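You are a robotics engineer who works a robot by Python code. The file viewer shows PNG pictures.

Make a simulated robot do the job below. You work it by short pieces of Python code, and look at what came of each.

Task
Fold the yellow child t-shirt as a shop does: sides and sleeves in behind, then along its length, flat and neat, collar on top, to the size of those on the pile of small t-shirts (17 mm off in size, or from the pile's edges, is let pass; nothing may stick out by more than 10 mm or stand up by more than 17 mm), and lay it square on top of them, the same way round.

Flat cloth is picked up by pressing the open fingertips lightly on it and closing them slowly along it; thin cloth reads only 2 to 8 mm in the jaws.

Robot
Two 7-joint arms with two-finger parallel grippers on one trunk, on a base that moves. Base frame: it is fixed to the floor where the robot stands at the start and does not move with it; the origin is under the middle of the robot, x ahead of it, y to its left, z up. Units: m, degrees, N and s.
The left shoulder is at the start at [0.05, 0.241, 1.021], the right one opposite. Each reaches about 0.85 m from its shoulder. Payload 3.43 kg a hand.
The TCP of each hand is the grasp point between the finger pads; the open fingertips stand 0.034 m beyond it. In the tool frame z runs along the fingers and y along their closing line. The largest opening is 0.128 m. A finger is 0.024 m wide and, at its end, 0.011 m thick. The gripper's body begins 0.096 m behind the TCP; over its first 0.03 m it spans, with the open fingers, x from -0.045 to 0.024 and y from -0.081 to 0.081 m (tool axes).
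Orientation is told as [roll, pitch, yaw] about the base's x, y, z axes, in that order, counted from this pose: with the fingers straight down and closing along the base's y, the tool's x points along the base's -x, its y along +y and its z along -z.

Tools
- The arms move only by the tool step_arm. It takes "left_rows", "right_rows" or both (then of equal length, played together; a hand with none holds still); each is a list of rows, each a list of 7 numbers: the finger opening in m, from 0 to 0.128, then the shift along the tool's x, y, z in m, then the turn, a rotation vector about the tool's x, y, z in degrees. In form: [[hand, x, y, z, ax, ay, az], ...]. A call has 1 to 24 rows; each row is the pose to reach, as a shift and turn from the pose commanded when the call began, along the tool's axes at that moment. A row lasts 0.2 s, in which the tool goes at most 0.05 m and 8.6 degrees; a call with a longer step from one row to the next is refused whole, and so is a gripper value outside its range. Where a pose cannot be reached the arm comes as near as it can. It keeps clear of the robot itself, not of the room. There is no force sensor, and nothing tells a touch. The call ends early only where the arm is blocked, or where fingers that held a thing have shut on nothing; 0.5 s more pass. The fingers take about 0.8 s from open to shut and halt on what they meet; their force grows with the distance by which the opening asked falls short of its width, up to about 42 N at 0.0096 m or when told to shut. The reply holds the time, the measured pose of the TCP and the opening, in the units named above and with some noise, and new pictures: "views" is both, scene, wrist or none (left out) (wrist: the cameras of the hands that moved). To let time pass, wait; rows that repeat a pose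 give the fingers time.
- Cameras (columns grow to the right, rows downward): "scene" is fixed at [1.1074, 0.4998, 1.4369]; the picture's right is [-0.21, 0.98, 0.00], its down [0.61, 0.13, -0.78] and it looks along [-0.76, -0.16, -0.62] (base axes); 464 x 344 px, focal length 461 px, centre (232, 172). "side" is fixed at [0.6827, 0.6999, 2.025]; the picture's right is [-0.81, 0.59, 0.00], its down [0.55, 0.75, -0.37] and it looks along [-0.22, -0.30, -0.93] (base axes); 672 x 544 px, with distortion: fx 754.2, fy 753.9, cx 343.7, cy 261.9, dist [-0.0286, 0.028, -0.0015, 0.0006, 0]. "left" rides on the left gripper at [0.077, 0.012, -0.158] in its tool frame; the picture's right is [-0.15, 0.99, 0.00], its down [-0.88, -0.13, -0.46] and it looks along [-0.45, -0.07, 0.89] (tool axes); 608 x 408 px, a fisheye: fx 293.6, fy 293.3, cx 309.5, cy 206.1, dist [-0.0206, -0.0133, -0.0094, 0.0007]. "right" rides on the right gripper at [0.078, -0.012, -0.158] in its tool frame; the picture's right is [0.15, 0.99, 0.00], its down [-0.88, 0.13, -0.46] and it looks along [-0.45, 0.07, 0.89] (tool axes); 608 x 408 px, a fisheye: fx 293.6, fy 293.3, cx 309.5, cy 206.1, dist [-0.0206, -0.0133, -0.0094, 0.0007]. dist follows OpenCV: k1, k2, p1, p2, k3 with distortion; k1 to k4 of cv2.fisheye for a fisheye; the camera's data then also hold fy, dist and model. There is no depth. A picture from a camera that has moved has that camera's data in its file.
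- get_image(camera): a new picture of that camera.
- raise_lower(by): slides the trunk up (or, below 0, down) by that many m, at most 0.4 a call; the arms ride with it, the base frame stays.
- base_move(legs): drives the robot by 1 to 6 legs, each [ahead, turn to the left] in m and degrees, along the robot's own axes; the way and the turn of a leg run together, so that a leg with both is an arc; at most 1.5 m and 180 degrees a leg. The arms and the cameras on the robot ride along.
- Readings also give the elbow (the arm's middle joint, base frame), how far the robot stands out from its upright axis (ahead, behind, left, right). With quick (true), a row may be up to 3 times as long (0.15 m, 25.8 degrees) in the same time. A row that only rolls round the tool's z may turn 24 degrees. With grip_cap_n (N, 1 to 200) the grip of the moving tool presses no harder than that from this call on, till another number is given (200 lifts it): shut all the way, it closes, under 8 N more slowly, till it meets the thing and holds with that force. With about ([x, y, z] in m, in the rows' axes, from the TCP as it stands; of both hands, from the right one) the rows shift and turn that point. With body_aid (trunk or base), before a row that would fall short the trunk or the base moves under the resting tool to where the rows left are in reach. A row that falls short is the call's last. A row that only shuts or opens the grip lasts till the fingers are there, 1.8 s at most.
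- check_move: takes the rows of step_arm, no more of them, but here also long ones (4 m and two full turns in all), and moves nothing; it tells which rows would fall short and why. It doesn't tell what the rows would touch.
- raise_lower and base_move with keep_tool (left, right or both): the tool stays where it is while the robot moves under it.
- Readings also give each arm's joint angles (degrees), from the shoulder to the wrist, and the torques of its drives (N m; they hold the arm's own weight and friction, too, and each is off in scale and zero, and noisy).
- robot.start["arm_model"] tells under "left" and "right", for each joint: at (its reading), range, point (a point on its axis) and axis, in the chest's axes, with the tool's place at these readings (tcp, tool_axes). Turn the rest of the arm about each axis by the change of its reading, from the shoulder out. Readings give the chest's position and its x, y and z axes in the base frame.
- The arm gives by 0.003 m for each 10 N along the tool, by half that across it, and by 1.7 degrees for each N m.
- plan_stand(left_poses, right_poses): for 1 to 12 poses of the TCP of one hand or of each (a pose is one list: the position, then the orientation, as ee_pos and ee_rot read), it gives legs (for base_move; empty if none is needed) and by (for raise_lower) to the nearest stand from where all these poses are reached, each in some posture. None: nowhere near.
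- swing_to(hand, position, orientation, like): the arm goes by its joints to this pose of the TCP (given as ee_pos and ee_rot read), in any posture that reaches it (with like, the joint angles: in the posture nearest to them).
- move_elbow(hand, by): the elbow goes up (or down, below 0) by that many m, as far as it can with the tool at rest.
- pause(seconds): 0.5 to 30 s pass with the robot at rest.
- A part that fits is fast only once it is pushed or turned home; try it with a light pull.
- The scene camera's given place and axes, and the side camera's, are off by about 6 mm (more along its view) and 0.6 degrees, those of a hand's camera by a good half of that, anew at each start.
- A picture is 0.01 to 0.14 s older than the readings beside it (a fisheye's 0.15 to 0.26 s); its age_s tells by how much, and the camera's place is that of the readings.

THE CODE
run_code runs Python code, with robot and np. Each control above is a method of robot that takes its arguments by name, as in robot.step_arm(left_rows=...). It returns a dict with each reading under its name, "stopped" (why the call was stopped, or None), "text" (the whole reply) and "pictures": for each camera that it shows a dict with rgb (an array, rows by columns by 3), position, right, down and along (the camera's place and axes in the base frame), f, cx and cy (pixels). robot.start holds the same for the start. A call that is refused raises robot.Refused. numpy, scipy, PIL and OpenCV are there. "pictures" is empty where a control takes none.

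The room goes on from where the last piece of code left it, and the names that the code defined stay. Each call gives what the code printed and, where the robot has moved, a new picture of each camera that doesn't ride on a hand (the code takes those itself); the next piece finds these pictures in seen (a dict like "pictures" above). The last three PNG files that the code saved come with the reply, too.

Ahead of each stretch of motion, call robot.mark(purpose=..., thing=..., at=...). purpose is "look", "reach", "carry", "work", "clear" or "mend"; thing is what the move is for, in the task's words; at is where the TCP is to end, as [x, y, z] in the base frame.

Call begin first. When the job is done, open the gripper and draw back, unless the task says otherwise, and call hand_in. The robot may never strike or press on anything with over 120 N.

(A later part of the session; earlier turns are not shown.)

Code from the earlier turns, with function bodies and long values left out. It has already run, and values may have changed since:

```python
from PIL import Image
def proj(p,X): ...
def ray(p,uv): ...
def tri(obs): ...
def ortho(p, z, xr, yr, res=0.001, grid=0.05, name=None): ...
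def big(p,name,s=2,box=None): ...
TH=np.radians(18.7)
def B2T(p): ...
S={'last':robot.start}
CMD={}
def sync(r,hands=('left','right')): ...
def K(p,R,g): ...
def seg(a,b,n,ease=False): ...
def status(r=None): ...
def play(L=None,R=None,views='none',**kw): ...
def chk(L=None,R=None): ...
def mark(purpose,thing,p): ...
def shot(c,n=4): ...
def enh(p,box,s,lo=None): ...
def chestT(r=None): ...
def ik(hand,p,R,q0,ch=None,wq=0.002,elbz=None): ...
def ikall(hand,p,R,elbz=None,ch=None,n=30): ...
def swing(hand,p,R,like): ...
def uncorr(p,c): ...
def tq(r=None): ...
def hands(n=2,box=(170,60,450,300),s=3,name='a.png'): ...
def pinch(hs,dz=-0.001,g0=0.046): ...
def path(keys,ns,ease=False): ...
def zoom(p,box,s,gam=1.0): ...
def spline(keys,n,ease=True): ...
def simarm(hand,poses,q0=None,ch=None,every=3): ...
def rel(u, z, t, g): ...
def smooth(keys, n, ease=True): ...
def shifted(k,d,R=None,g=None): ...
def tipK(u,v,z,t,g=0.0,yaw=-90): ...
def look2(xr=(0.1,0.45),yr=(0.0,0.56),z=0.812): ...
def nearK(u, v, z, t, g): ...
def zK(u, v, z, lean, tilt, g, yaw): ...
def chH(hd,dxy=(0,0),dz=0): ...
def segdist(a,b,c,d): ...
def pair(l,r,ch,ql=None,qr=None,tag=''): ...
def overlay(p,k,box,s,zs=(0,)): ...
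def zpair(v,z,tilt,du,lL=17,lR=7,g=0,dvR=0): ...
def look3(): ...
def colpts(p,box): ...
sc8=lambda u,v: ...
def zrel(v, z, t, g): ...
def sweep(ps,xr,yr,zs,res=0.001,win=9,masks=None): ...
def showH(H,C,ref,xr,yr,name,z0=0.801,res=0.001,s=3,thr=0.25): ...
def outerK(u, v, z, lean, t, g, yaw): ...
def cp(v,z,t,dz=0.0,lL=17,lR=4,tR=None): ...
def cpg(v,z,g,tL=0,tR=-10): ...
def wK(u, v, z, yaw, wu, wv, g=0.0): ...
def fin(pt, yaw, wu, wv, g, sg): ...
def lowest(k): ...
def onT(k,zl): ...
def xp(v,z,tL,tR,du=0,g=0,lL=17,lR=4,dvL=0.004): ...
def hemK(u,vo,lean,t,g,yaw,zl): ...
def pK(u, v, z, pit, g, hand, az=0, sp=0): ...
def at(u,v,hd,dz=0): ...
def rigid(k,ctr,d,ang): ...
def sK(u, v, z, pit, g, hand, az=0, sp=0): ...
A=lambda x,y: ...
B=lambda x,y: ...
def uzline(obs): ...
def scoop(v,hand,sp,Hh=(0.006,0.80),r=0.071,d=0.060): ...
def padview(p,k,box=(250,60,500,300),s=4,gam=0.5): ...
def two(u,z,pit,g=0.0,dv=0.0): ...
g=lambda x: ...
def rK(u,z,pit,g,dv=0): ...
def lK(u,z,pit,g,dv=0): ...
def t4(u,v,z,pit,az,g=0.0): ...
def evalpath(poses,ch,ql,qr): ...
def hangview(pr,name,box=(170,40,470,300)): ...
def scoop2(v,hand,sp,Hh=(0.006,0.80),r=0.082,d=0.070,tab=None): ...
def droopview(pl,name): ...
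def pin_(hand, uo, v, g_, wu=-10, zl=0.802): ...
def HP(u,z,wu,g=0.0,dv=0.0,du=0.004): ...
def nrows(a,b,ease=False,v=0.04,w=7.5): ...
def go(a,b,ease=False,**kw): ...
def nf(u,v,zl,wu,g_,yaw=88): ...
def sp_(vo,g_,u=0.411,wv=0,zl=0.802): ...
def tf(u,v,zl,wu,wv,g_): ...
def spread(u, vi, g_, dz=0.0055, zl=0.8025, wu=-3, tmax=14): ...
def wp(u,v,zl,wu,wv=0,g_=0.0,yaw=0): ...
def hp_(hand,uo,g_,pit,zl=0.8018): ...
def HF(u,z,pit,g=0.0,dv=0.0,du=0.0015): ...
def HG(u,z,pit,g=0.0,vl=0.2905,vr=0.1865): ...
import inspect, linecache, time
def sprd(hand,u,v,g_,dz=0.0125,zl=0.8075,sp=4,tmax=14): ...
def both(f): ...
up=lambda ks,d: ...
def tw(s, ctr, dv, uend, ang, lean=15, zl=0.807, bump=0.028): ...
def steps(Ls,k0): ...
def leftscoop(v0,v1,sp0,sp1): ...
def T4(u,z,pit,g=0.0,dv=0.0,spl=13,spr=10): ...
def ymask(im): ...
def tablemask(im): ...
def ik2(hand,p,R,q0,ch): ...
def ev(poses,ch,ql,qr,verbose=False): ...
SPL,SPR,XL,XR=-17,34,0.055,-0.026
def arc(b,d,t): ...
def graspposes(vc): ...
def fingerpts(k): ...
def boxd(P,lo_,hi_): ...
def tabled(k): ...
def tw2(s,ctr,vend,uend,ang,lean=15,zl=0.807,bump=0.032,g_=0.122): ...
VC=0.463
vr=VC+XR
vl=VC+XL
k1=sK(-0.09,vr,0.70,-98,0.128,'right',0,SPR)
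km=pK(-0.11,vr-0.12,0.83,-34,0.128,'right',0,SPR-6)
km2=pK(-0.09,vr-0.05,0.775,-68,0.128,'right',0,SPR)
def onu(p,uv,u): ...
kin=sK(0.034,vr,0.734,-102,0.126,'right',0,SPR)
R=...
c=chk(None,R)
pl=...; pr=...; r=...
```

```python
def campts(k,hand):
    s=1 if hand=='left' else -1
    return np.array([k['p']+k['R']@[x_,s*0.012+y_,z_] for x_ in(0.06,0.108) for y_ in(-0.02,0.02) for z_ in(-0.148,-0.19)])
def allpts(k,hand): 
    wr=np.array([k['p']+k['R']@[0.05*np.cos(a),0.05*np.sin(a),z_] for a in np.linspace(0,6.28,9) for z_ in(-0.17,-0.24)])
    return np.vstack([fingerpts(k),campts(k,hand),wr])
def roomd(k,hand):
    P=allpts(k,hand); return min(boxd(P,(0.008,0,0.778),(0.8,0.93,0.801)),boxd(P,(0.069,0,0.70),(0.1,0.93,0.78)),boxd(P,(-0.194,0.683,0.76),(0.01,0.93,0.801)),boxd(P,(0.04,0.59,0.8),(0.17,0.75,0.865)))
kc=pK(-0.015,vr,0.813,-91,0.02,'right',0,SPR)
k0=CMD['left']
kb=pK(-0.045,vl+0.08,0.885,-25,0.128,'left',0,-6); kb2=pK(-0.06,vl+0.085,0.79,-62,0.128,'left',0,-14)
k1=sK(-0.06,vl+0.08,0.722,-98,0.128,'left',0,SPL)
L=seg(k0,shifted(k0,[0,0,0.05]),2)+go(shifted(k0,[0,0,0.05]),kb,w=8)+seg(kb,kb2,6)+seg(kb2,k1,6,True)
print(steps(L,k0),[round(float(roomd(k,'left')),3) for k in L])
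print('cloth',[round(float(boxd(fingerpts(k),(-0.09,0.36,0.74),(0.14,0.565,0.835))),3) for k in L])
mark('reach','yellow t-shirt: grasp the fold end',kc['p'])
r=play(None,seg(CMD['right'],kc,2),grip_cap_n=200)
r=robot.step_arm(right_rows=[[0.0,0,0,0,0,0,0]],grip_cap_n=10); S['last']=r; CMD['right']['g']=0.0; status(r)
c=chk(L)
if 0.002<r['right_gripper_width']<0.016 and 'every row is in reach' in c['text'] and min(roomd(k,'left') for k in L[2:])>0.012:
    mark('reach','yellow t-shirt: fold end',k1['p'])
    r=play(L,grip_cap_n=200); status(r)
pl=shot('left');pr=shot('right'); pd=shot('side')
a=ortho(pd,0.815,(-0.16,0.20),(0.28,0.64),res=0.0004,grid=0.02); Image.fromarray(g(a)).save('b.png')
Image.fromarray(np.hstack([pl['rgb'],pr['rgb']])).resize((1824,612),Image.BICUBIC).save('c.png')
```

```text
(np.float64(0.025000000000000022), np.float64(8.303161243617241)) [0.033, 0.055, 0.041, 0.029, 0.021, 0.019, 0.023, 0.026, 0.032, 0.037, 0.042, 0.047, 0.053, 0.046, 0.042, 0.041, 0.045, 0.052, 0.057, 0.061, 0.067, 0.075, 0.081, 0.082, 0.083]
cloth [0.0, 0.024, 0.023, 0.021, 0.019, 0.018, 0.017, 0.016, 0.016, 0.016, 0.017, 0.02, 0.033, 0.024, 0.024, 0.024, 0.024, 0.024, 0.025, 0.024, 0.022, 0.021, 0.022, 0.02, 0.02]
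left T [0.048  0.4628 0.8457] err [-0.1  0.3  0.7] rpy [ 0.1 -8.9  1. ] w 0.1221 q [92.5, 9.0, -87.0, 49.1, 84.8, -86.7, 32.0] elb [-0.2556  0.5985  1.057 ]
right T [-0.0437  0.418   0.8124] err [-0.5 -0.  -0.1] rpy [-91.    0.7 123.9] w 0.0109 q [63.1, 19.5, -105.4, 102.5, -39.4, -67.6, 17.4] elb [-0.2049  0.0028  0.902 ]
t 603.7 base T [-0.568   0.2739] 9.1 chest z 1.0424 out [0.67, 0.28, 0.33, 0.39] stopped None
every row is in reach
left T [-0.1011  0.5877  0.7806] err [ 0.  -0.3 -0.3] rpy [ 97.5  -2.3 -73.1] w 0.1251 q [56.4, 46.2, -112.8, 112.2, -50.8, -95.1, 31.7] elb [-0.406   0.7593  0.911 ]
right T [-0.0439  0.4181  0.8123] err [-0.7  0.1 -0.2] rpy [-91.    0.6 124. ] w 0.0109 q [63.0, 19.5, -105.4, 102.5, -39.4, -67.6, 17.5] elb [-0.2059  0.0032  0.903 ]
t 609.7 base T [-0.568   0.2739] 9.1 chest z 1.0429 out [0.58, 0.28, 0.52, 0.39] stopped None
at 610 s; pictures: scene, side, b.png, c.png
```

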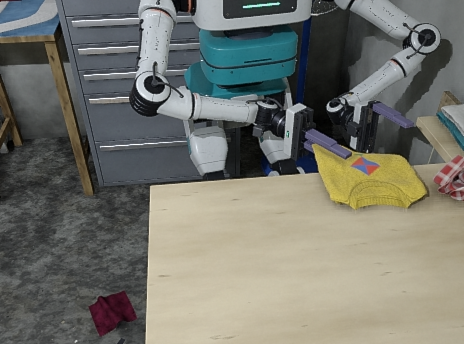

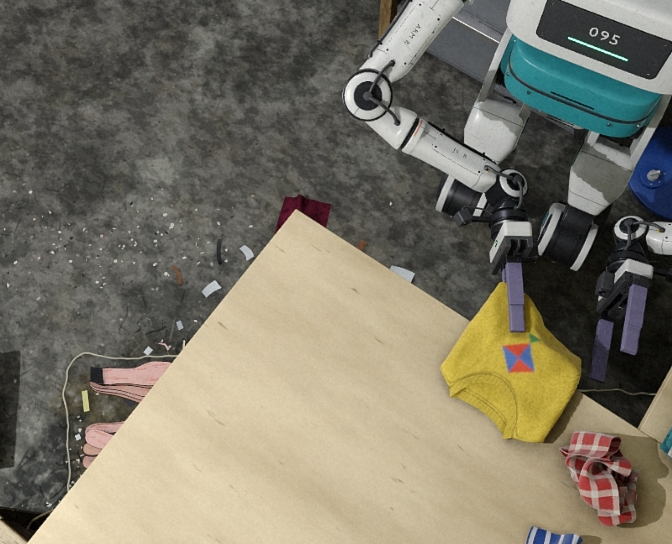

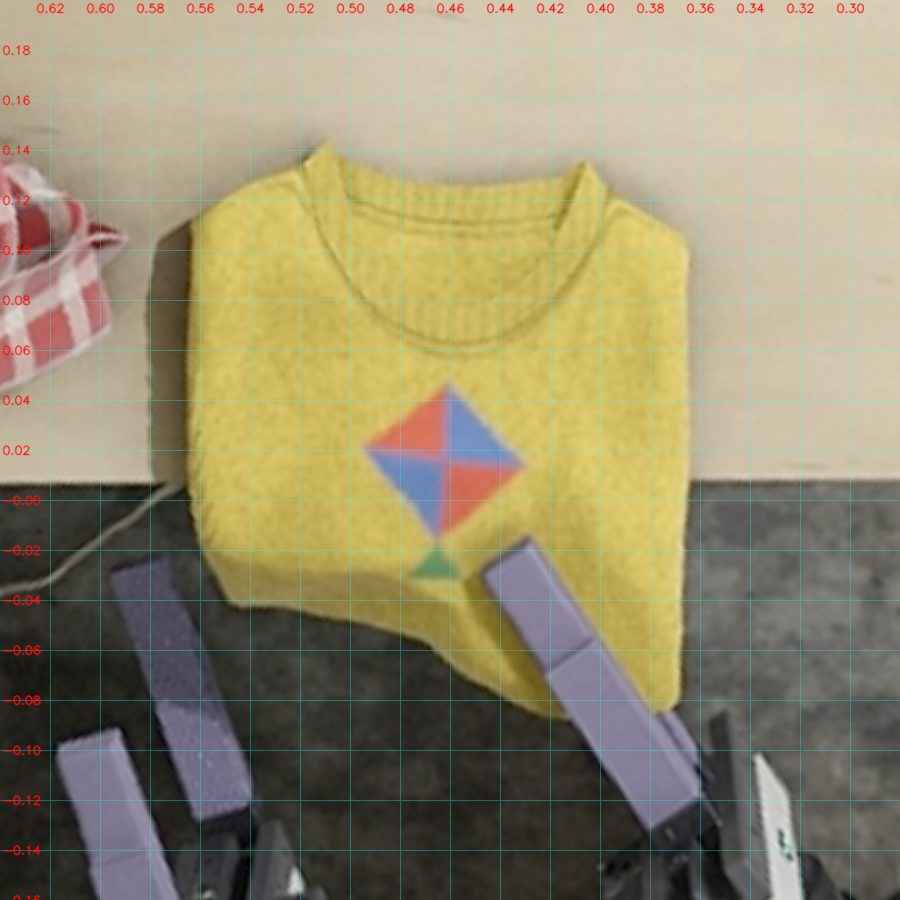

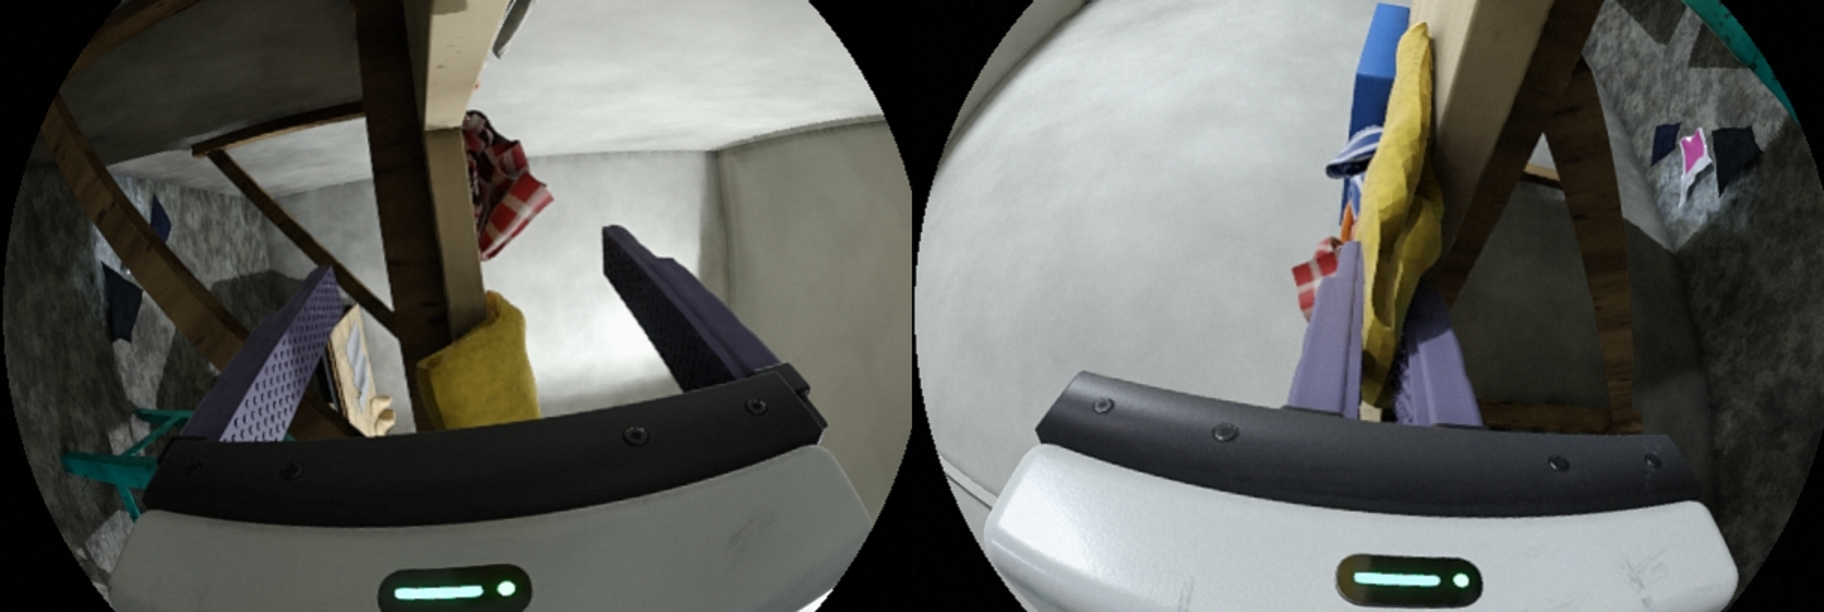

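```python
print(tri([(pl,np.array([280,241.])),(pd,proj(pd,[[-0.042,0.549,0.815]])[0])]))
def leftscoop(v0,v1,sp0,sp1):
    kin=sK(0.010,v0,0.742,-100,0.118,'left',0,sp0)
    tab=[(55,10,0.10),(65,8,0.082),(77,5,0.066),(90,2,0.05)]
    out=seg(CMD['left'],kin,6,True)
    for i,t_ in enumerate(tab):
        s=i/3; out+=scoop2(v0+(v1-v0)*s,'left',sp0+(sp1-sp0)*s,Hh=(0.002,0.80),tab=[t_])
    return out+[sK(-0.014,v1,0.803,-91,0.036,'left',0,sp1),pK(-0.015,v1,0.813,-91,0.02,'left',0,sp1)]
L=leftscoop(vl-0.007,vl,SPL-1,SPL)
print(steps(L,CMD['left']),[round(float(roomd(k,'left')),3) for k in L])
print('hand gap',[round(float(np.linalg.norm(allpts(a,'left')[:,None]-allpts(CMD['right'],'right')[None],axis=2).min()),3) for a in L])
c=chk(L)
if 'every row is in reach' in c['text']:
    mark('reach','yellow t-shirt: grasp the fold end',L[-1]['p'])
    r=play(L,grip_cap_n=200); print(r['left_gripper_width']); status(r)
    pl=shot('left');pr=shot('right'); pd=shot('side')
    a=ortho(pd,0.815,(-0.16,0.20),(0.28,0.64),res=0.0004,grid=0.02); Image.fromarray(g(a)).save('b.png')
    Image.fromarray(np.hstack([pl['rgb'],pr['rgb']])).resize((1824,612),Image.BICUBIC).save('c.png')
```

```text
(array([-0.0652,  0.5546,  0.7568]), [array([-0.2, -1.4]), array([-0.4, -0.4])])
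(np.float64(0.023400975179712707), np.float64(3.0184575075942175)) [0.077, 0.066, 0.054, 0.044, 0.038, 0.035, 0.012, 0.008, 0.012, 0.014, 0.018, 0.019]
hand gap [0.107, 0.087, 0.065, 0.044, 0.028, 0.016, 0.017, 0.021, 0.024, 0.028, 0.028, 0.027]
every row is in reach
0.0201
left T [-0.0477  0.5082  0.8123] err [-0.2  0.2 -0.1] rpy [ 91.1  -0.3 -72.8] w 0.0201 q [60.8, 33.5, -104.2, 111.4, -35.0, -94.7, 17.4] elb [-0.3506  0.7109  0.907 ]
right T [-0.0439  0.4181  0.8123] err [-0.7  0.1 -0.2] rpy [-91.    0.6 124. ] w 0.0109 q [63.0, 19.5, -105.4, 102.5, -39.4, -67.6, 17.5] elb [-0.2049  0.0028  0.903 ]
t 612.5 base T [-0.568   0.2739] 9.1 chest z 1.0428 out [0.59, 0.28, 0.46, 0.39] stopped None
at 613 s; pictures: scene, side, b.png, c.png
```

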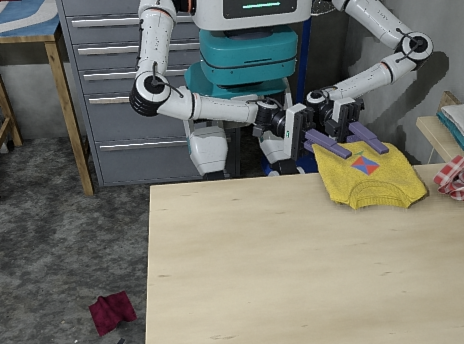

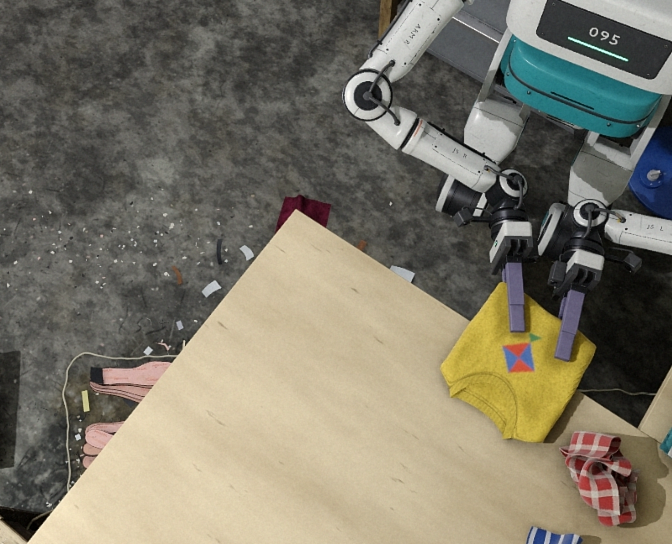

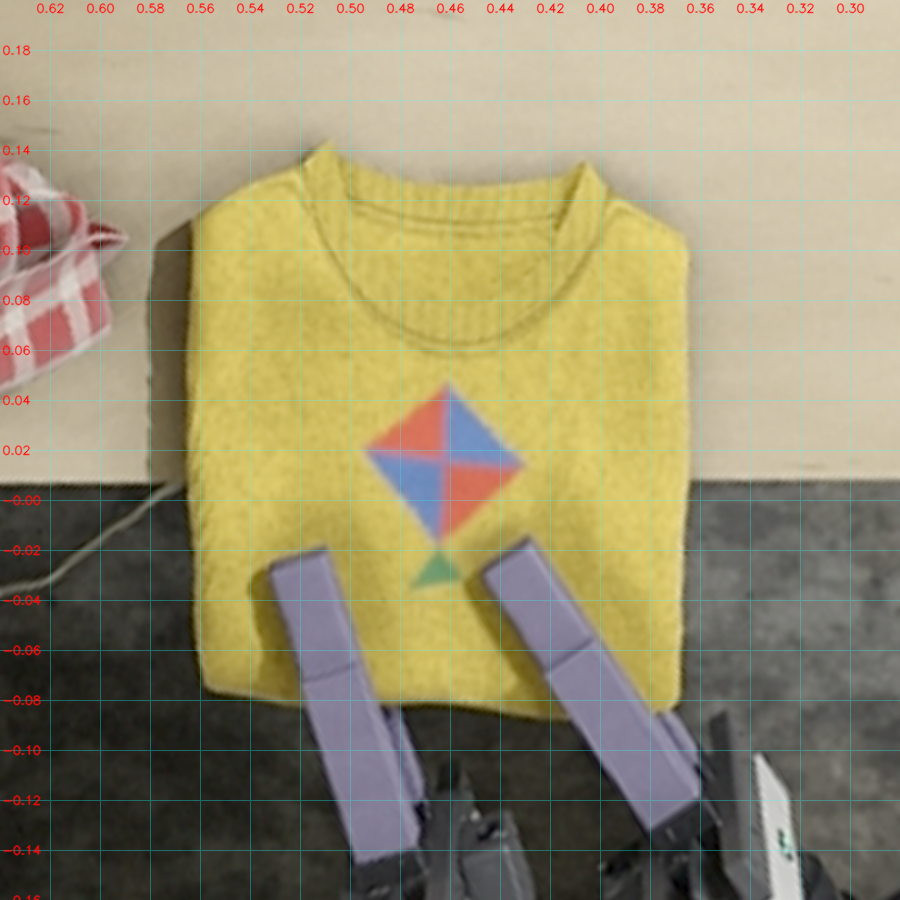

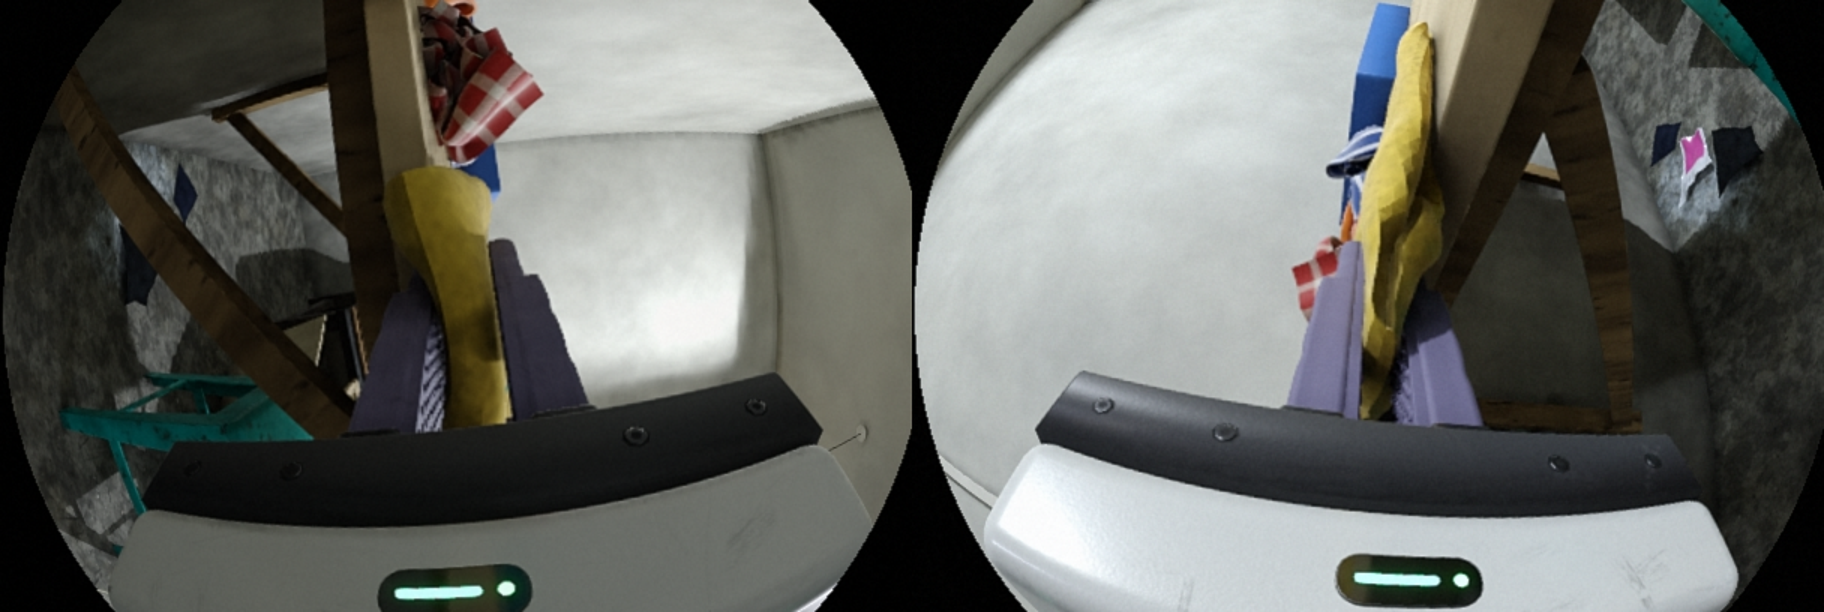

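```python
r=robot.step_arm(left_rows=[[0.0,0,0,0,0,0,0]],grip_cap_n=10); S['last']=r; CMD['left']['g']=0.0; status(r)
GR={c:shot(c,8) for c in ['left','right','side','scene']}; GRK=(dict(CMD['left']),dict(CMD['right']))
def laypath(vc=0.815,az=1.0,pf=-60):
    return [t4(u_,vc,z_,p_,az) for u_,z_,p_ in [(0.03,0.995,-8),(0.015,0.965,-8),(-0.055,0.922,-22),(-0.09,0.888,-42),(-0.12,0.86,pf),(-0.19,0.90,pf+10)]]
PP=laypath()
qs=np.array([90,20,-70,80,90,-80,-20.])
t0=time.time(); res=[]
for bu in (-0.34,-0.38,-0.42,-0.46):
  for bv in (0.30,0.34,0.38,0.42):
    for hd in (30,38,46,54):
      for dz in (0.10,0.18):
        e,m,gp,vm=ev(PP,at(bu,bv,hd,dz),qs,qs)
        if e<2e-3: res.append((round(float(m),1),round(float(gp),3),round(float(vm),3),bu,bv,hd,dz))
print(time.time()-t0)
for x in sorted(res,reverse=True)[:25]: print(x)
for x in sorted([x for x in res if x[2]<0.87],reverse=True)[:2]:
    print(x); ev(PP,at(*x[3:]),qs,qs,True)
```

```text
left T [-0.0476  0.508   0.8121] err [-0.  -0.1 -0.3] rpy [ 91.   -0.3 -72.8] w 0.0099 q [60.8, 33.5, -104.2, 111.4, -34.9, -94.7, 17.4] elb [-0.3506  0.7109  0.907 ]
right T [-0.0438  0.4181  0.8123] err [-0.6  0.1 -0.2] rpy [-91.    0.6 124. ] w 0.0109 q [63.1, 19.5, -105.4, 102.5, -39.4, -67.6, 17.5] elb [-0.2049  0.0028  0.903 ]
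t 613.7 base T [-0.568   0.2739] 9.1 chest z 1.0428 out [0.59, 0.28, 0.46, 0.39] stopped None
26.159464597702026
(11.2, 0.146, 0.935, -0.46, 0.42, 38, 0.18)
(10.3, 0.146, 0.898, -0.46, 0.38, 38, 0.18)
(7.9, 0.146, 0.88, -0.42, 0.38, 46, 0.18)
(6.9, 0.145, 0.889, -0.42, 0.38, 46, 0.1)
(6.4, 0.146, 0.941, -0.42, 0.42, 38, 0.18)
(5.9, 0.146, 0.954, -0.46, 0.42, 30, 0.18)
(5.6, 0.144, 0.817, -0.38, 0.34, 54, 0.18)
(5.2, 0.146, 0.902, -0.42, 0.38, 38, 0.18)
(5.2, 0.146, 0.882, -0.38, 0.38, 46, 0.18)
(5.1, 0.145, 0.906, -0.46, 0.38, 38, 0.1)
(4.7, 0.146, 0.928, -0.42, 0.42, 46, 0.1)
(4.4, 0.146, 0.917, -0.46, 0.38, 30, 0.18)
(4.0, 0.146, 0.944, -0.46, 0.42, 38, 0.1)
(3.7, 0.145, 0.867, -0.38, 0.38, 54, 0.1)
(2.5, 0.146, 0.907, -0.38, 0.42, 54, 0.1)
(2.4, 0.146, 0.943, -0.38, 0.42, 38, 0.18)
(2.4, 0.146, 0.923, -0.46, 0.38, 30, 0.1)
(2.2, 0.146, 0.919, -0.42, 0.42, 46, 0.18)
(2.2, 0.146, 0.909, -0.42, 0.38, 38, 0.1)
(2.1, 0.144, 0.84, -0.42, 0.34, 46, 0.18)
(1.7, 0.146, 0.857, -0.38, 0.38, 54, 0.18)
(1.6, 0.146, 0.958, -0.42, 0.42, 30, 0.18)
(1.0, 0.146, 0.844, -0.38, 0.34, 46, 0.18)
(0.9, 0.146, 0.826, -0.34, 0.34, 54, 0.18)
(0.2, 0.146, 0.889, -0.38, 0.38, 46, 0.1)
(5.6, 0.144, 0.817, -0.38, 0.34, 54, 0.18)
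L [  93.  -15.  -89.   26.   76.  -81. -100.] e [-0.29  0.7   1.24] R [ 76.  32. -72.  98.  58. -74.  25.] e [0.12 0.37 1.16] 0.0001 0.144
L [ 90.  -8. -91.  38.  74. -80. -94.] e [-0.32  0.73  1.22] R [ 73.  31. -74.  99.  54. -72.  28.] e [0.12 0.37 1.15] 0.0 0.146
L [ 82.  21. -90.  84.  61. -69. -72.] e [-0.45  0.82  1.18] R [ 70.  18. -85. 103.  32. -83.  42.] e [0.07 0.42 1.12] 0.0 0.146
L [ 67.  40. -87. 102.  38. -48. -59.] e [-0.56  0.82  1.13] R [  68.    3. -100.   96.   16.  -96.   47.] e [0.01 0.47 1.1 ] 0.0 0.146
L [ 40.  48. -71. 104.  10. -26. -49.] e [-0.64  0.77  1.06] R [  61.  -11. -110.   80.    5. -104.   45.] e [-0.06  0.49  1.07] 0.0 0.146
L [ 50.  62. -75. 118.  30. -37. -59.] e [-0.68  0.78  1.12] R [  61.  -16. -101.   84.    9. -108.   44.] e [-0.09  0.51  1.08] 0.0 0.146
(3.7, 0.145, 0.867, -0.38, 0.38, 54, 0.1)
L [101. -14. -87.  33.  79. -90. -95.] e [-0.3   0.74  1.2 ] R [ 84.  37. -69. 106.  67. -82.  26.] e [0.14 0.38 1.12] 0.0 0.145
L [ 98.  -8. -88.  46.  78. -88. -89.] e [-0.32  0.77  1.19] R [ 81.  37. -71. 109.  63. -80.  30.] e [0.13 0.39 1.11] 0.0 0.146
L [ 90.  21. -87.  91.  67. -78. -67.] e [-0.44  0.86  1.15] R [ 80.  23. -82. 116.  43. -91.  44.] e [0.1  0.45 1.09] 0.0 0.146
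L [ 76.  40. -86. 113.  43. -60. -54.] e [-0.55  0.87  1.08] R [  85.    6. -103.  111.   33. -102.   56.] e [0.04 0.52 1.11] 0.0 0.146
L [ 53.  53. -79. 120.  13. -39. -40.] e [-0.64  0.83  1.03] R [  86.  -13. -120.   99.   34. -110.   63.] e [-0.05  0.57  1.11] 0.0 0.146
L [ 64.  64. -79. 132.  36. -48. -53.] e [-0.68  0.83  1.08] R [  94.  -19. -110.  100.   47. -108.   67.] e [-0.08  0.58  1.16] 0.0 0.146
at 615 s; pictures: scene, side
```

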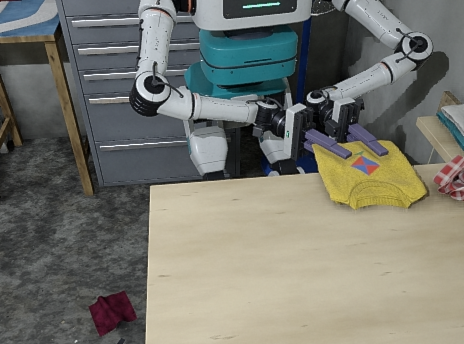

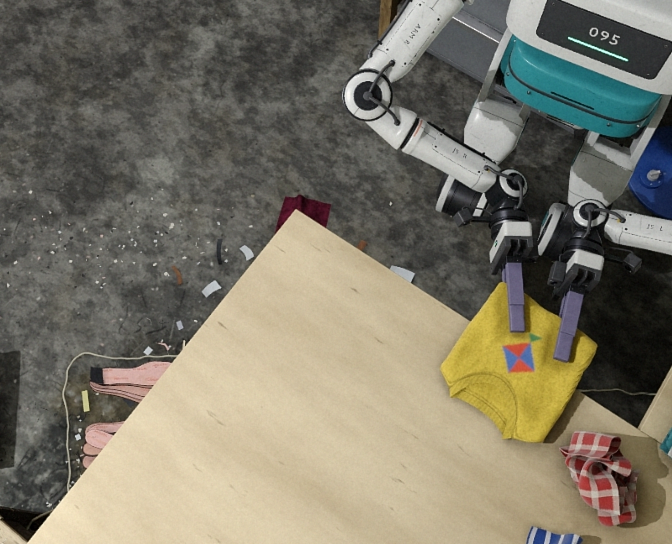

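```python
L,R=path([t4(u_,VC,z_,p_,0) for u_,z_,p_ in [(-0.016,0.84,-78),(-0.016,0.89,-52),(-0.016,0.935,-30),(-0.018,0.962,-18)]],[4,5,5,4])
print(steps(L,CMD['left']),steps(R,CMD['right']))
c=chk(L,R)
if 'every row is in reach' in c['text']:
    mark('carry','folded yellow t-shirt: lift it for the pile',(L[-1]['p']+R[-1]['p'])/2)
    r=play(L,R,grip_cap_n=10); status(r)
    if not r['stopped']:
        r=robot.raise_lower(by=0.175); sync(r); CMD['left']['g']=0.0; CMD['right']['g']=0.0; status(r); print(r['trunk travel left (down, up)'])
    ps=shot('scene');pd=shot('side');pl=shot('left');pr=shot('right')
    big(pd,'b.png',4,(420,150,672,420))
    Image.fromarray(np.hstack([pl['rgb'],pr['rgb']])).resize((1824,612),Image.BICUBIC).save('c.png')
```

```text
(np.float64(0.012711819650057628), np.float64(5.200000000000012)) (np.float64(0.012345292979048), np.float64(5.200000000000012))
every row is in reach
left T [-0.0278  0.5084  0.9929] err [ 0.3  0.4 -0. ] rpy [ 18.7  16.  -84.5] w 0.0096 q [105.4, 20.6, -82.0, 79.6, 76.7, -107.1, -41.9] elb [-0.2879  0.6559  1.123 ]
right T [-0.0273  0.4186  0.9889] err [-0.6  0.6  0.1] rpy [-21.2 -32.2 101.9] w 0.0092 q [94.6, 17.8, -71.8, 84.2, 85.6, -72.7, -19.3] elb [-0.1716  0.0169  1.072 ]
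t 621.2 base T [-0.568   0.2739] 9.1 chest z 1.0419 out [0.6, 0.28, 0.4, 0.39] stopped None
left T [-0.0273  0.5078  1.167 ] err [0. 0. 0.] rpy [ 18.8  16.1 -84.5] w 0.0096 q [105.1, 20.6, -82.0, 79.8, 76.4, -107.0, -41.7] elb [-0.2879  0.6559  1.298 ]
right T [-0.0269  0.4182  1.1629] err [0. 0. 0.] rpy [-21.3 -32.1 101.8] w 0.0092 q [94.6, 18.0, -72.3, 84.4, 85.6, -72.2, -19.1] elb [-0.172  0.016  1.248]
t 623.9 base T [-0.568   0.2739] 9.1 chest z 1.2179 out [0.6, 0.28, 0.4, 0.39] stopped None
[-0.389, 0.013]
at 624 s; pictures: scene, side, b.png, c.png
```

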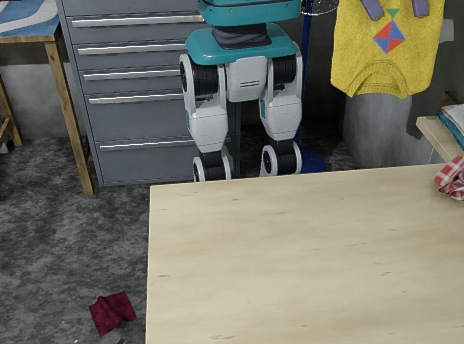

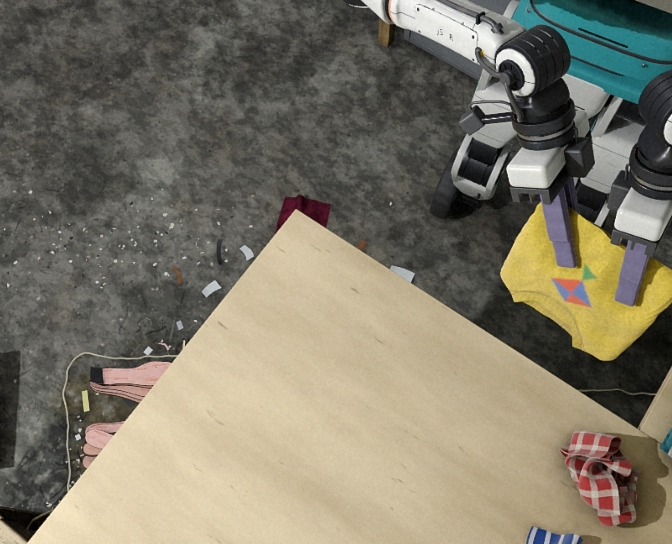

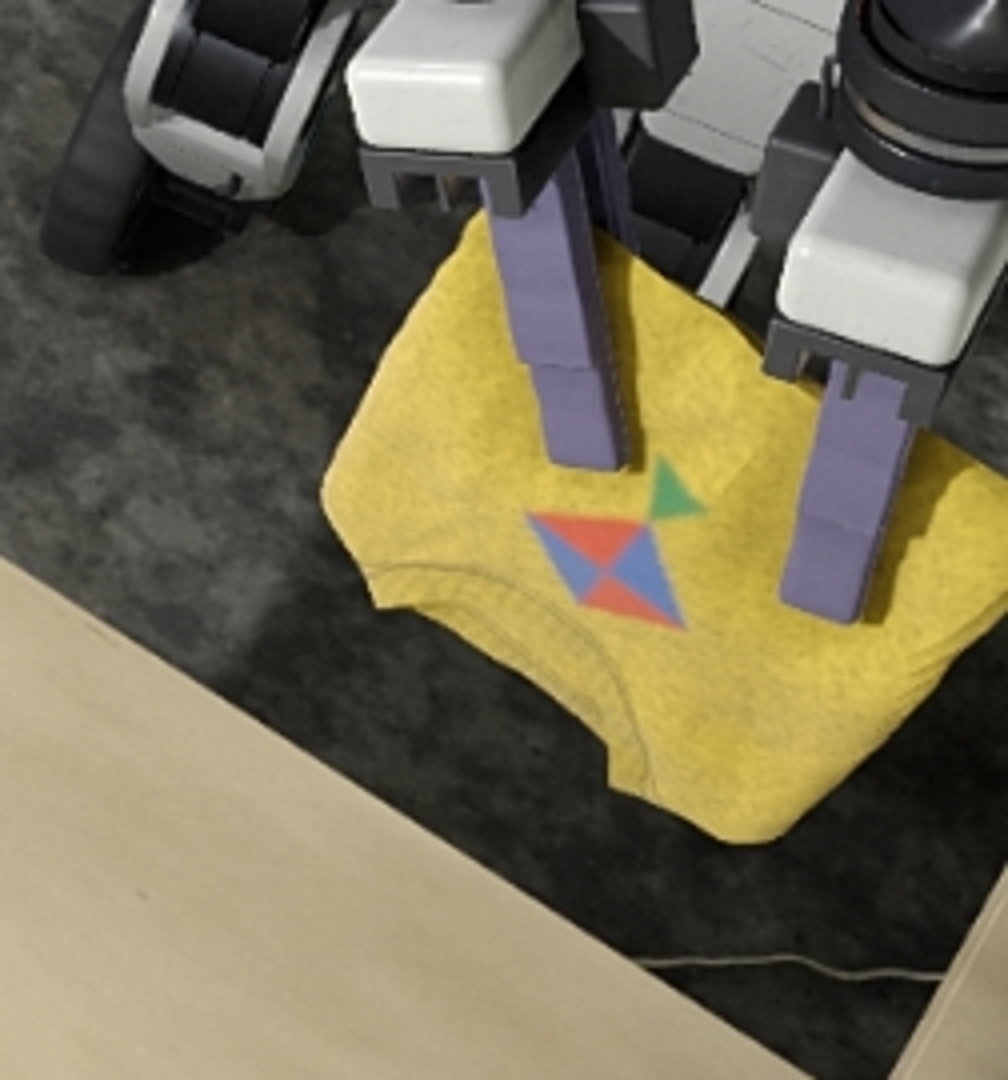

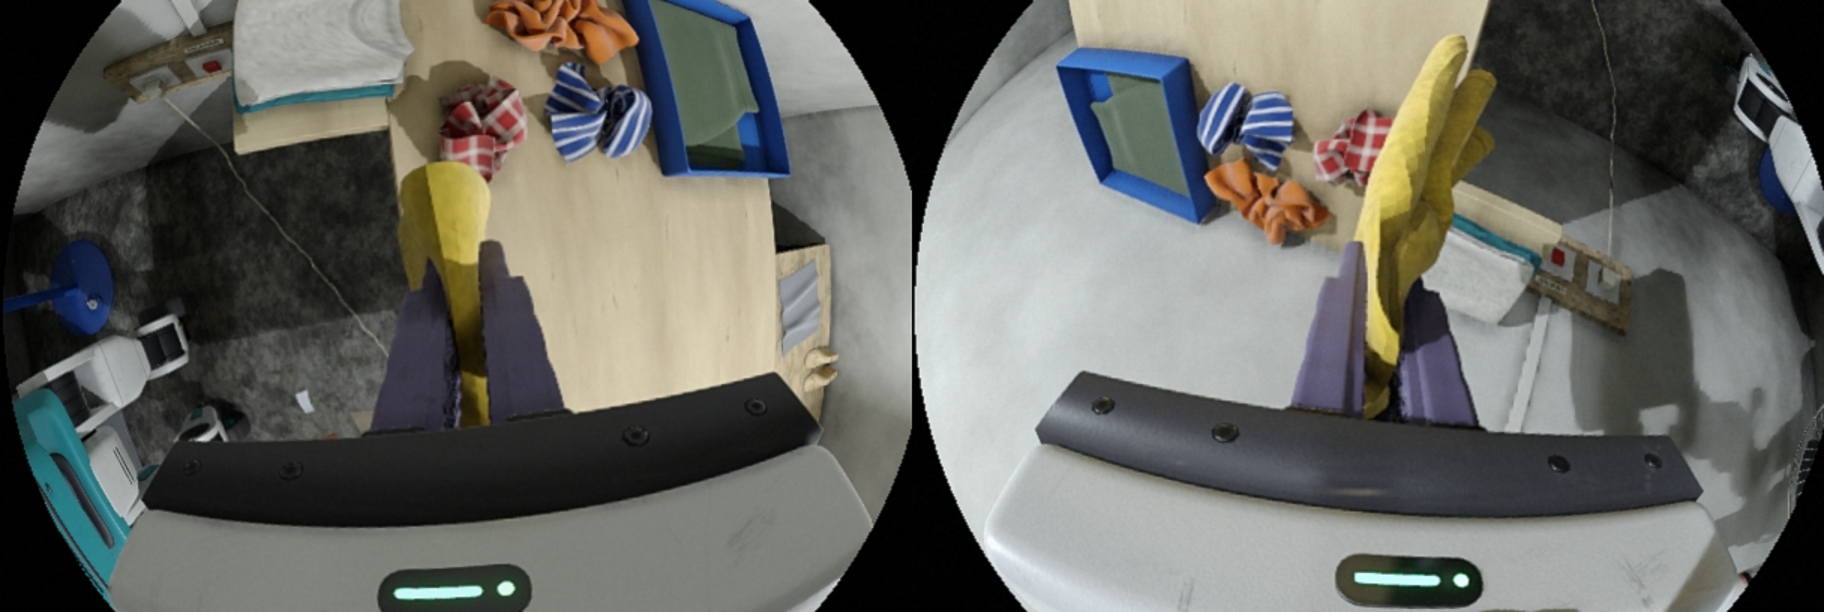

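```python
HG0={c:shot(c,8) for c in ['left','right','side','scene']}
def laypath(vc=0.815,az=1.0,pf=-60):
    return [t4(u_,vc,z_,p_,az) for u_,z_,p_ in [(0.025,0.99,-10),(0.012,0.965,-10),(-0.055,0.922,-24),(-0.09,0.888,-43),(-0.12,0.86,pf),(-0.185,0.915,pf+14)]]
PP=laypath()
t0=time.time(); res=[]
for bu in (-0.39,-0.41,-0.43,-0.45):
  for bv in (0.325,0.34,0.355,0.37):
    for hd in (42,46,50,54):
        e,m,gp,vm=ev(PP,at(bu,bv,hd,0.174),qs,qs)
        if e<2e-3: res.append((round(float(m),1),round(float(gp),3),round(float(vm),3),bu,bv,hd,0.174))
for x in sorted(res,reverse=True)[:25]: print(x)
for x in sorted([x for x in res if x[2]<0.85],reverse=True)[:1]:
    print(x); ev(PP,at(*x[3:]),qs,qs,True)
a=ortho(HG0['left'],0.835,(-0.26,0.10),(0.62,0.98),res=0.0004,grid=0.02); b=ortho(HG0['right'],0.835,(-0.26,0.10),(0.62,0.98),res=0.0004,grid=0.02)
Image.fromarray(g(np.hstack([a,b]))).save('c.png')
```

```text
(13.1, 0.146, 0.879, -0.45, 0.37, 42, 0.174)
(12.0, 0.146, 0.855, -0.43, 0.355, 46, 0.174)
(11.1, 0.146, 0.865, -0.45, 0.355, 42, 0.174)
(10.6, 0.146, 0.87, -0.43, 0.37, 46, 0.174)
(10.2, 0.146, 0.882, -0.43, 0.37, 42, 0.174)
(9.0, 0.146, 0.857, -0.41, 0.355, 46, 0.174)
(9.0, 0.146, 0.844, -0.41, 0.355, 50, 0.174)
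(8.9, 0.146, 0.872, -0.41, 0.37, 46, 0.174)
(8.6, 0.146, 0.867, -0.43, 0.355, 42, 0.174)
(8.1, 0.145, 0.829, -0.41, 0.34, 50, 0.174)
(7.9, 0.146, 0.831, -0.39, 0.34, 50, 0.174)
(7.8, 0.145, 0.817, -0.39, 0.34, 54, 0.174)
(7.5, 0.146, 0.846, -0.39, 0.355, 50, 0.174)
(7.5, 0.146, 0.842, -0.41, 0.34, 46, 0.174)
(7.4, 0.146, 0.883, -0.41, 0.37, 42, 0.174)
(7.3, 0.146, 0.873, -0.39, 0.37, 46, 0.174)
(7.2, 0.146, 0.859, -0.41, 0.37, 50, 0.174)
(6.9, 0.146, 0.852, -0.43, 0.34, 42, 0.174)
(6.7, 0.145, 0.84, -0.43, 0.34, 46, 0.174)
(6.5, 0.146, 0.815, -0.39, 0.325, 50, 0.174)
(6.3, 0.146, 0.832, -0.39, 0.355, 54, 0.174)
(6.0, 0.146, 0.858, -0.39, 0.355, 46, 0.174)
(5.9, 0.146, 0.827, -0.41, 0.325, 46, 0.174)
(5.8, 0.146, 0.868, -0.41, 0.355, 42, 0.174)
(5.6, 0.146, 0.861, -0.39, 0.37, 50, 0.174)
(9.0, 0.146, 0.844, -0.41, 0.355, 50, 0.174)
L [ 93.  -9. -90.  34.  76. -81. -93.] e [-0.31  0.73  1.23] R [ 76.  30. -73.  96.  58. -72.  20.] e [0.09 0.36 1.16] 0.0 0.146
L [ 91.  -5. -91.  43.  74. -80. -89.] e [-0.33  0.76  1.22] R [ 74.  29. -75.  97.  55. -71.  23.] e [0.08 0.36 1.15] 0.0 0.146
L [ 83.  23. -91.  86.  60. -68. -67.] e [-0.46  0.84  1.18] R [ 71.  18. -85. 103.  32. -81.  37.] e [0.05 0.41 1.12] 0.0 0.146
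L [ 67.  40. -88. 104.  34. -50. -52.] e [-0.56  0.84  1.12] R [ 68.   5. -99.  97.  15. -93.  43.] e [-0.    0.45  1.1 ] 0.0 0.146
L [ 42.  49. -74. 107.   3. -31. -38.] e [-0.63  0.81  1.06] R [  62.   -8. -111.   84.    4. -102.   43.] e [-0.07  0.48  1.07] 0.0 0.146
L [ 57.  60. -77. 122.  33. -48. -56.] e [-0.67  0.83  1.13] R [  67.  -11.  -99.   93.   15. -106.   44.] e [-0.08  0.5   1.1 ] 0.0 0.146
at 624 s; pictures: c.png
```

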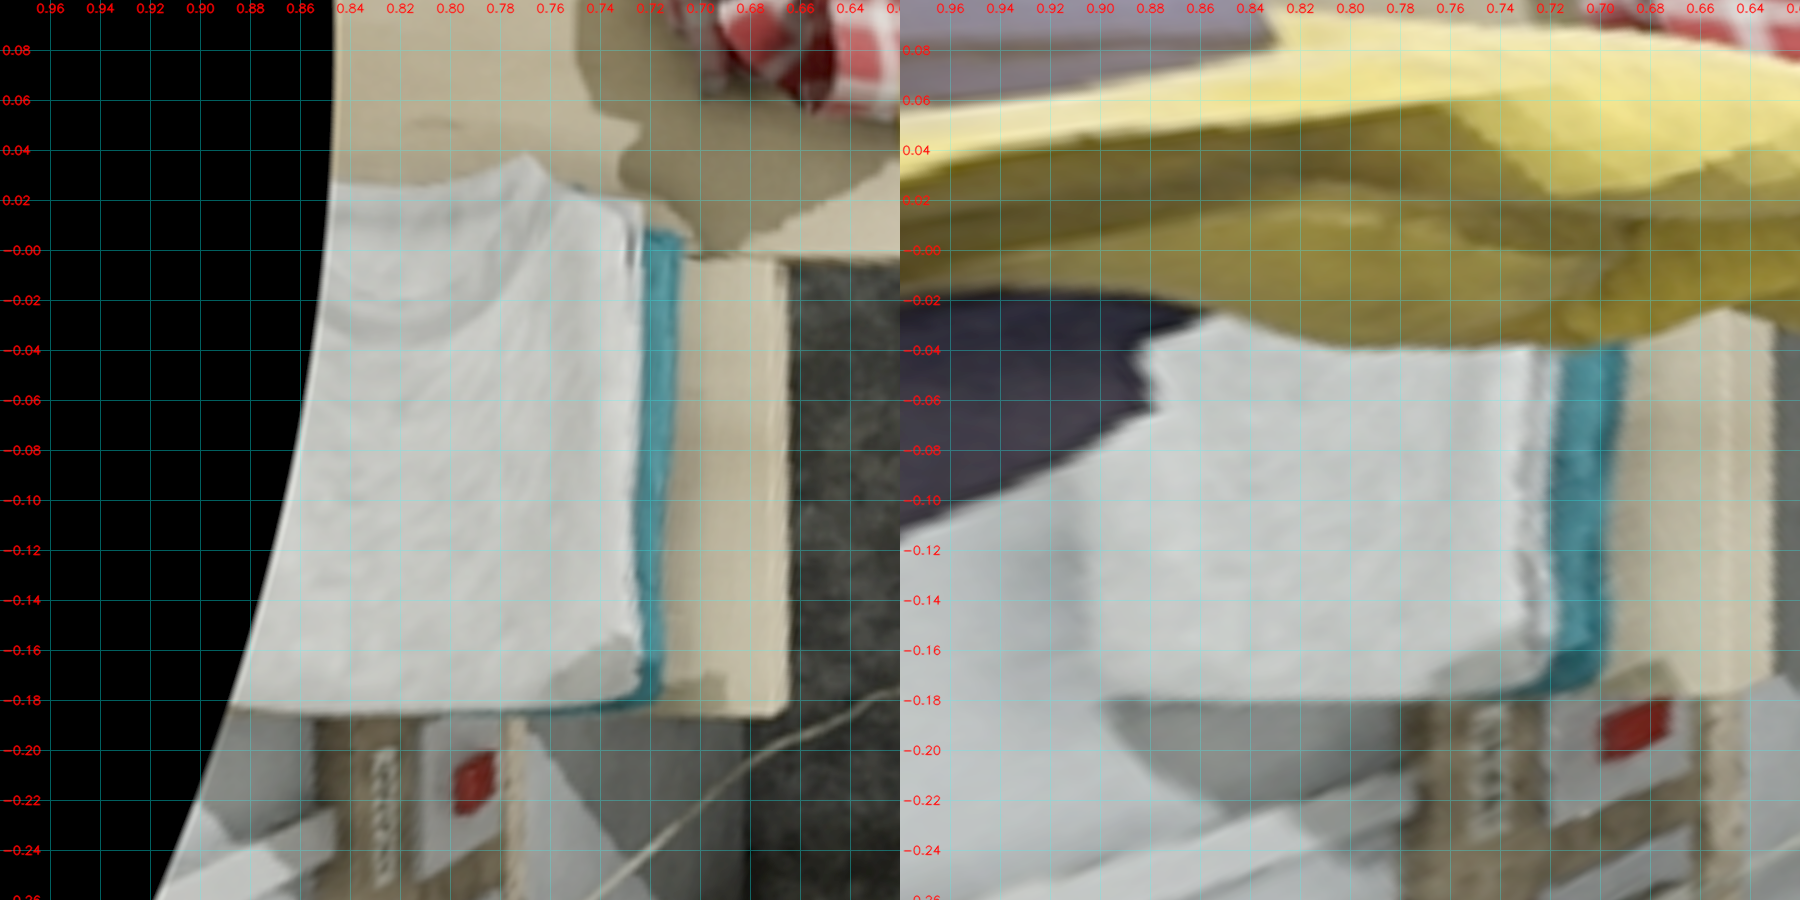

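```python
b=S['last']['robot x, y, heading']; bT=B2T([b[0],b[1],0]); bnow=(bT[0],bT[1],b[2]-np.degrees(TH))
D_,T_=0.1705,39.0
bend=arc(bnow,D_,T_); print(bnow,bend)
def rebase(k,bfrom,bto):
    return rigid(k,bfrom[:2],[bto[0]-bfrom[0],bto[1]-bfrom[1],0],bto[2]-bfrom[2])
hov=t4(0.0,0.775,1.045,-14,1.0)
pre=[rebase(k,bend,bnow) for k in hov]
# express the carry as one rigid motion of the pair
ctrp=np.mean([k['p']+k['R'][:,2]*0.034 for k in pre],axis=0); az1=1.0-T_
lat=np.array([-np.sin(np.radians(az1)),np.cos(np.radians(az1))]); c1=ctrp[:2]-lat*(XL+XR)/2
z0=(CMD['left']['p']+CMD['left']['R'][:,2]*0.034)[2]
x0=np.array([-0.018,VC,z0,-18,0]); x1=np.array([c1[0],c1[1],1.045,-14,az1]); print(x0,x1)
def t4path(xs,ns,ease=False,g_=0.0):
    L=[];R=[]
    for a,b_,n in zip(xs,xs[1:],ns):
        for i in range(1,n+1):
            s=i/n
            if ease: s=0.5*s+0.5*(0.5-0.5*np.cos(np.pi*s))
            l,r_=t4(*(np.array(a)+(np.array(b_)-np.array(a))*s),g=g_); L.append(l);R.append(r_)
    return L,R
L,R=t4path([x0,x1],[12],True)
print(steps(L,CMD['left']),steps(R,CMD['right']),np.round(L[-1]['p']-pre[0]['p'],4))
c=chk(L,R)
if 'every row is in reach' in c['text']:
    mark('carry','folded yellow t-shirt: to the pile',(hov[0]['p']+hov[1]['p'])/2)
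    r=play(L,R,grip_cap_n=10); status(r)
    el=B2T(r['left_elbow']); print('left elbow after the drive',rebase(K(el,np.eye(3),0),bnow,bend)['p'])
    if not r['stopped'] and rebase(K(el,np.eye(3),0),bnow,bend)['p'][1]<0.83:
        r=robot.base_move(legs=[[D_,T_]]); sync(r); CMD['left']['g']=0.0; CMD['right']['g']=0.0; status(r)
    HG1={c:shot(c,8) for c in ['left','right']}
    big(HG1['left'],'a.png',3); big(HG1['right'],'b.png',3)
```

```text
(np.float64(-0.5679808076411921), np.float64(0.27385896397828424), np.float64(9.100000000000001)) (np.float64(-0.42115792189932993), np.float64(0.3539093999559447), np.float64(48.1))
[ -0.018    0.463    1.1361 -18.       0.    ] [  0.0243   0.3361   1.045  -14.     -38.    ]
(np.float64(0.01884597989701432), np.float64(4.064437317002385)) (np.float64(0.015572992515367338), np.float64(4.064437317002388)) [-0.  0.  0.]
every row is in reach
left T [0.0453 0.376  1.0765] err [-0.5 -0.4 -0. ] rpy [  14.7   16.4 -123.6] w 0.0096 q [97.4, 3.0, -86.8, 60.5, 75.4, -86.5, -77.5] elb [-0.2516  0.5666  1.258 ]
right T [-0.009   0.3038  1.0728] err [-0.2 -1.   0.5] rpy [-16.9 -33.   61.2] w 0.0092 q [87.8, 32.7, -79.1, 106.0, 62.8, -76.2, 27.2] elb [-0.1875 -0.0611  1.211 ]
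t 626.8 base T [-0.568   0.2739] 9.1 chest z 1.217 out [0.65, 0.28, 0.3, 0.45] stopped None
left elbow after the drive [-0.3595  0.7805  1.258 ]
left T [-0.0114  0.8169  1.0764] err [0. 0. 0.] rpy [ 14.5  16.7 -84.8] w 0.0096 q [97.5, 2.9, -86.8, 60.4, 75.2, -86.6, -77.6] elb [-0.3607  0.7777  1.259 ]
right T [-0.0085  0.7269  1.0729] err [0. 0. 0.] rpy [-16.9 -32.9 100.5] w 0.0092 q [87.8, 32.6, -79.0, 105.9, 63.0, -76.2, 26.7] elb [0.0822 0.3301 1.211 ]
t 629.4 base T [-0.4251  0.3557] 48.3 chest z 1.217 out [0.65, 0.28, 0.3, 0.45] stopped None
at 630 s; pictures: scene, side, a.png, b.png
```

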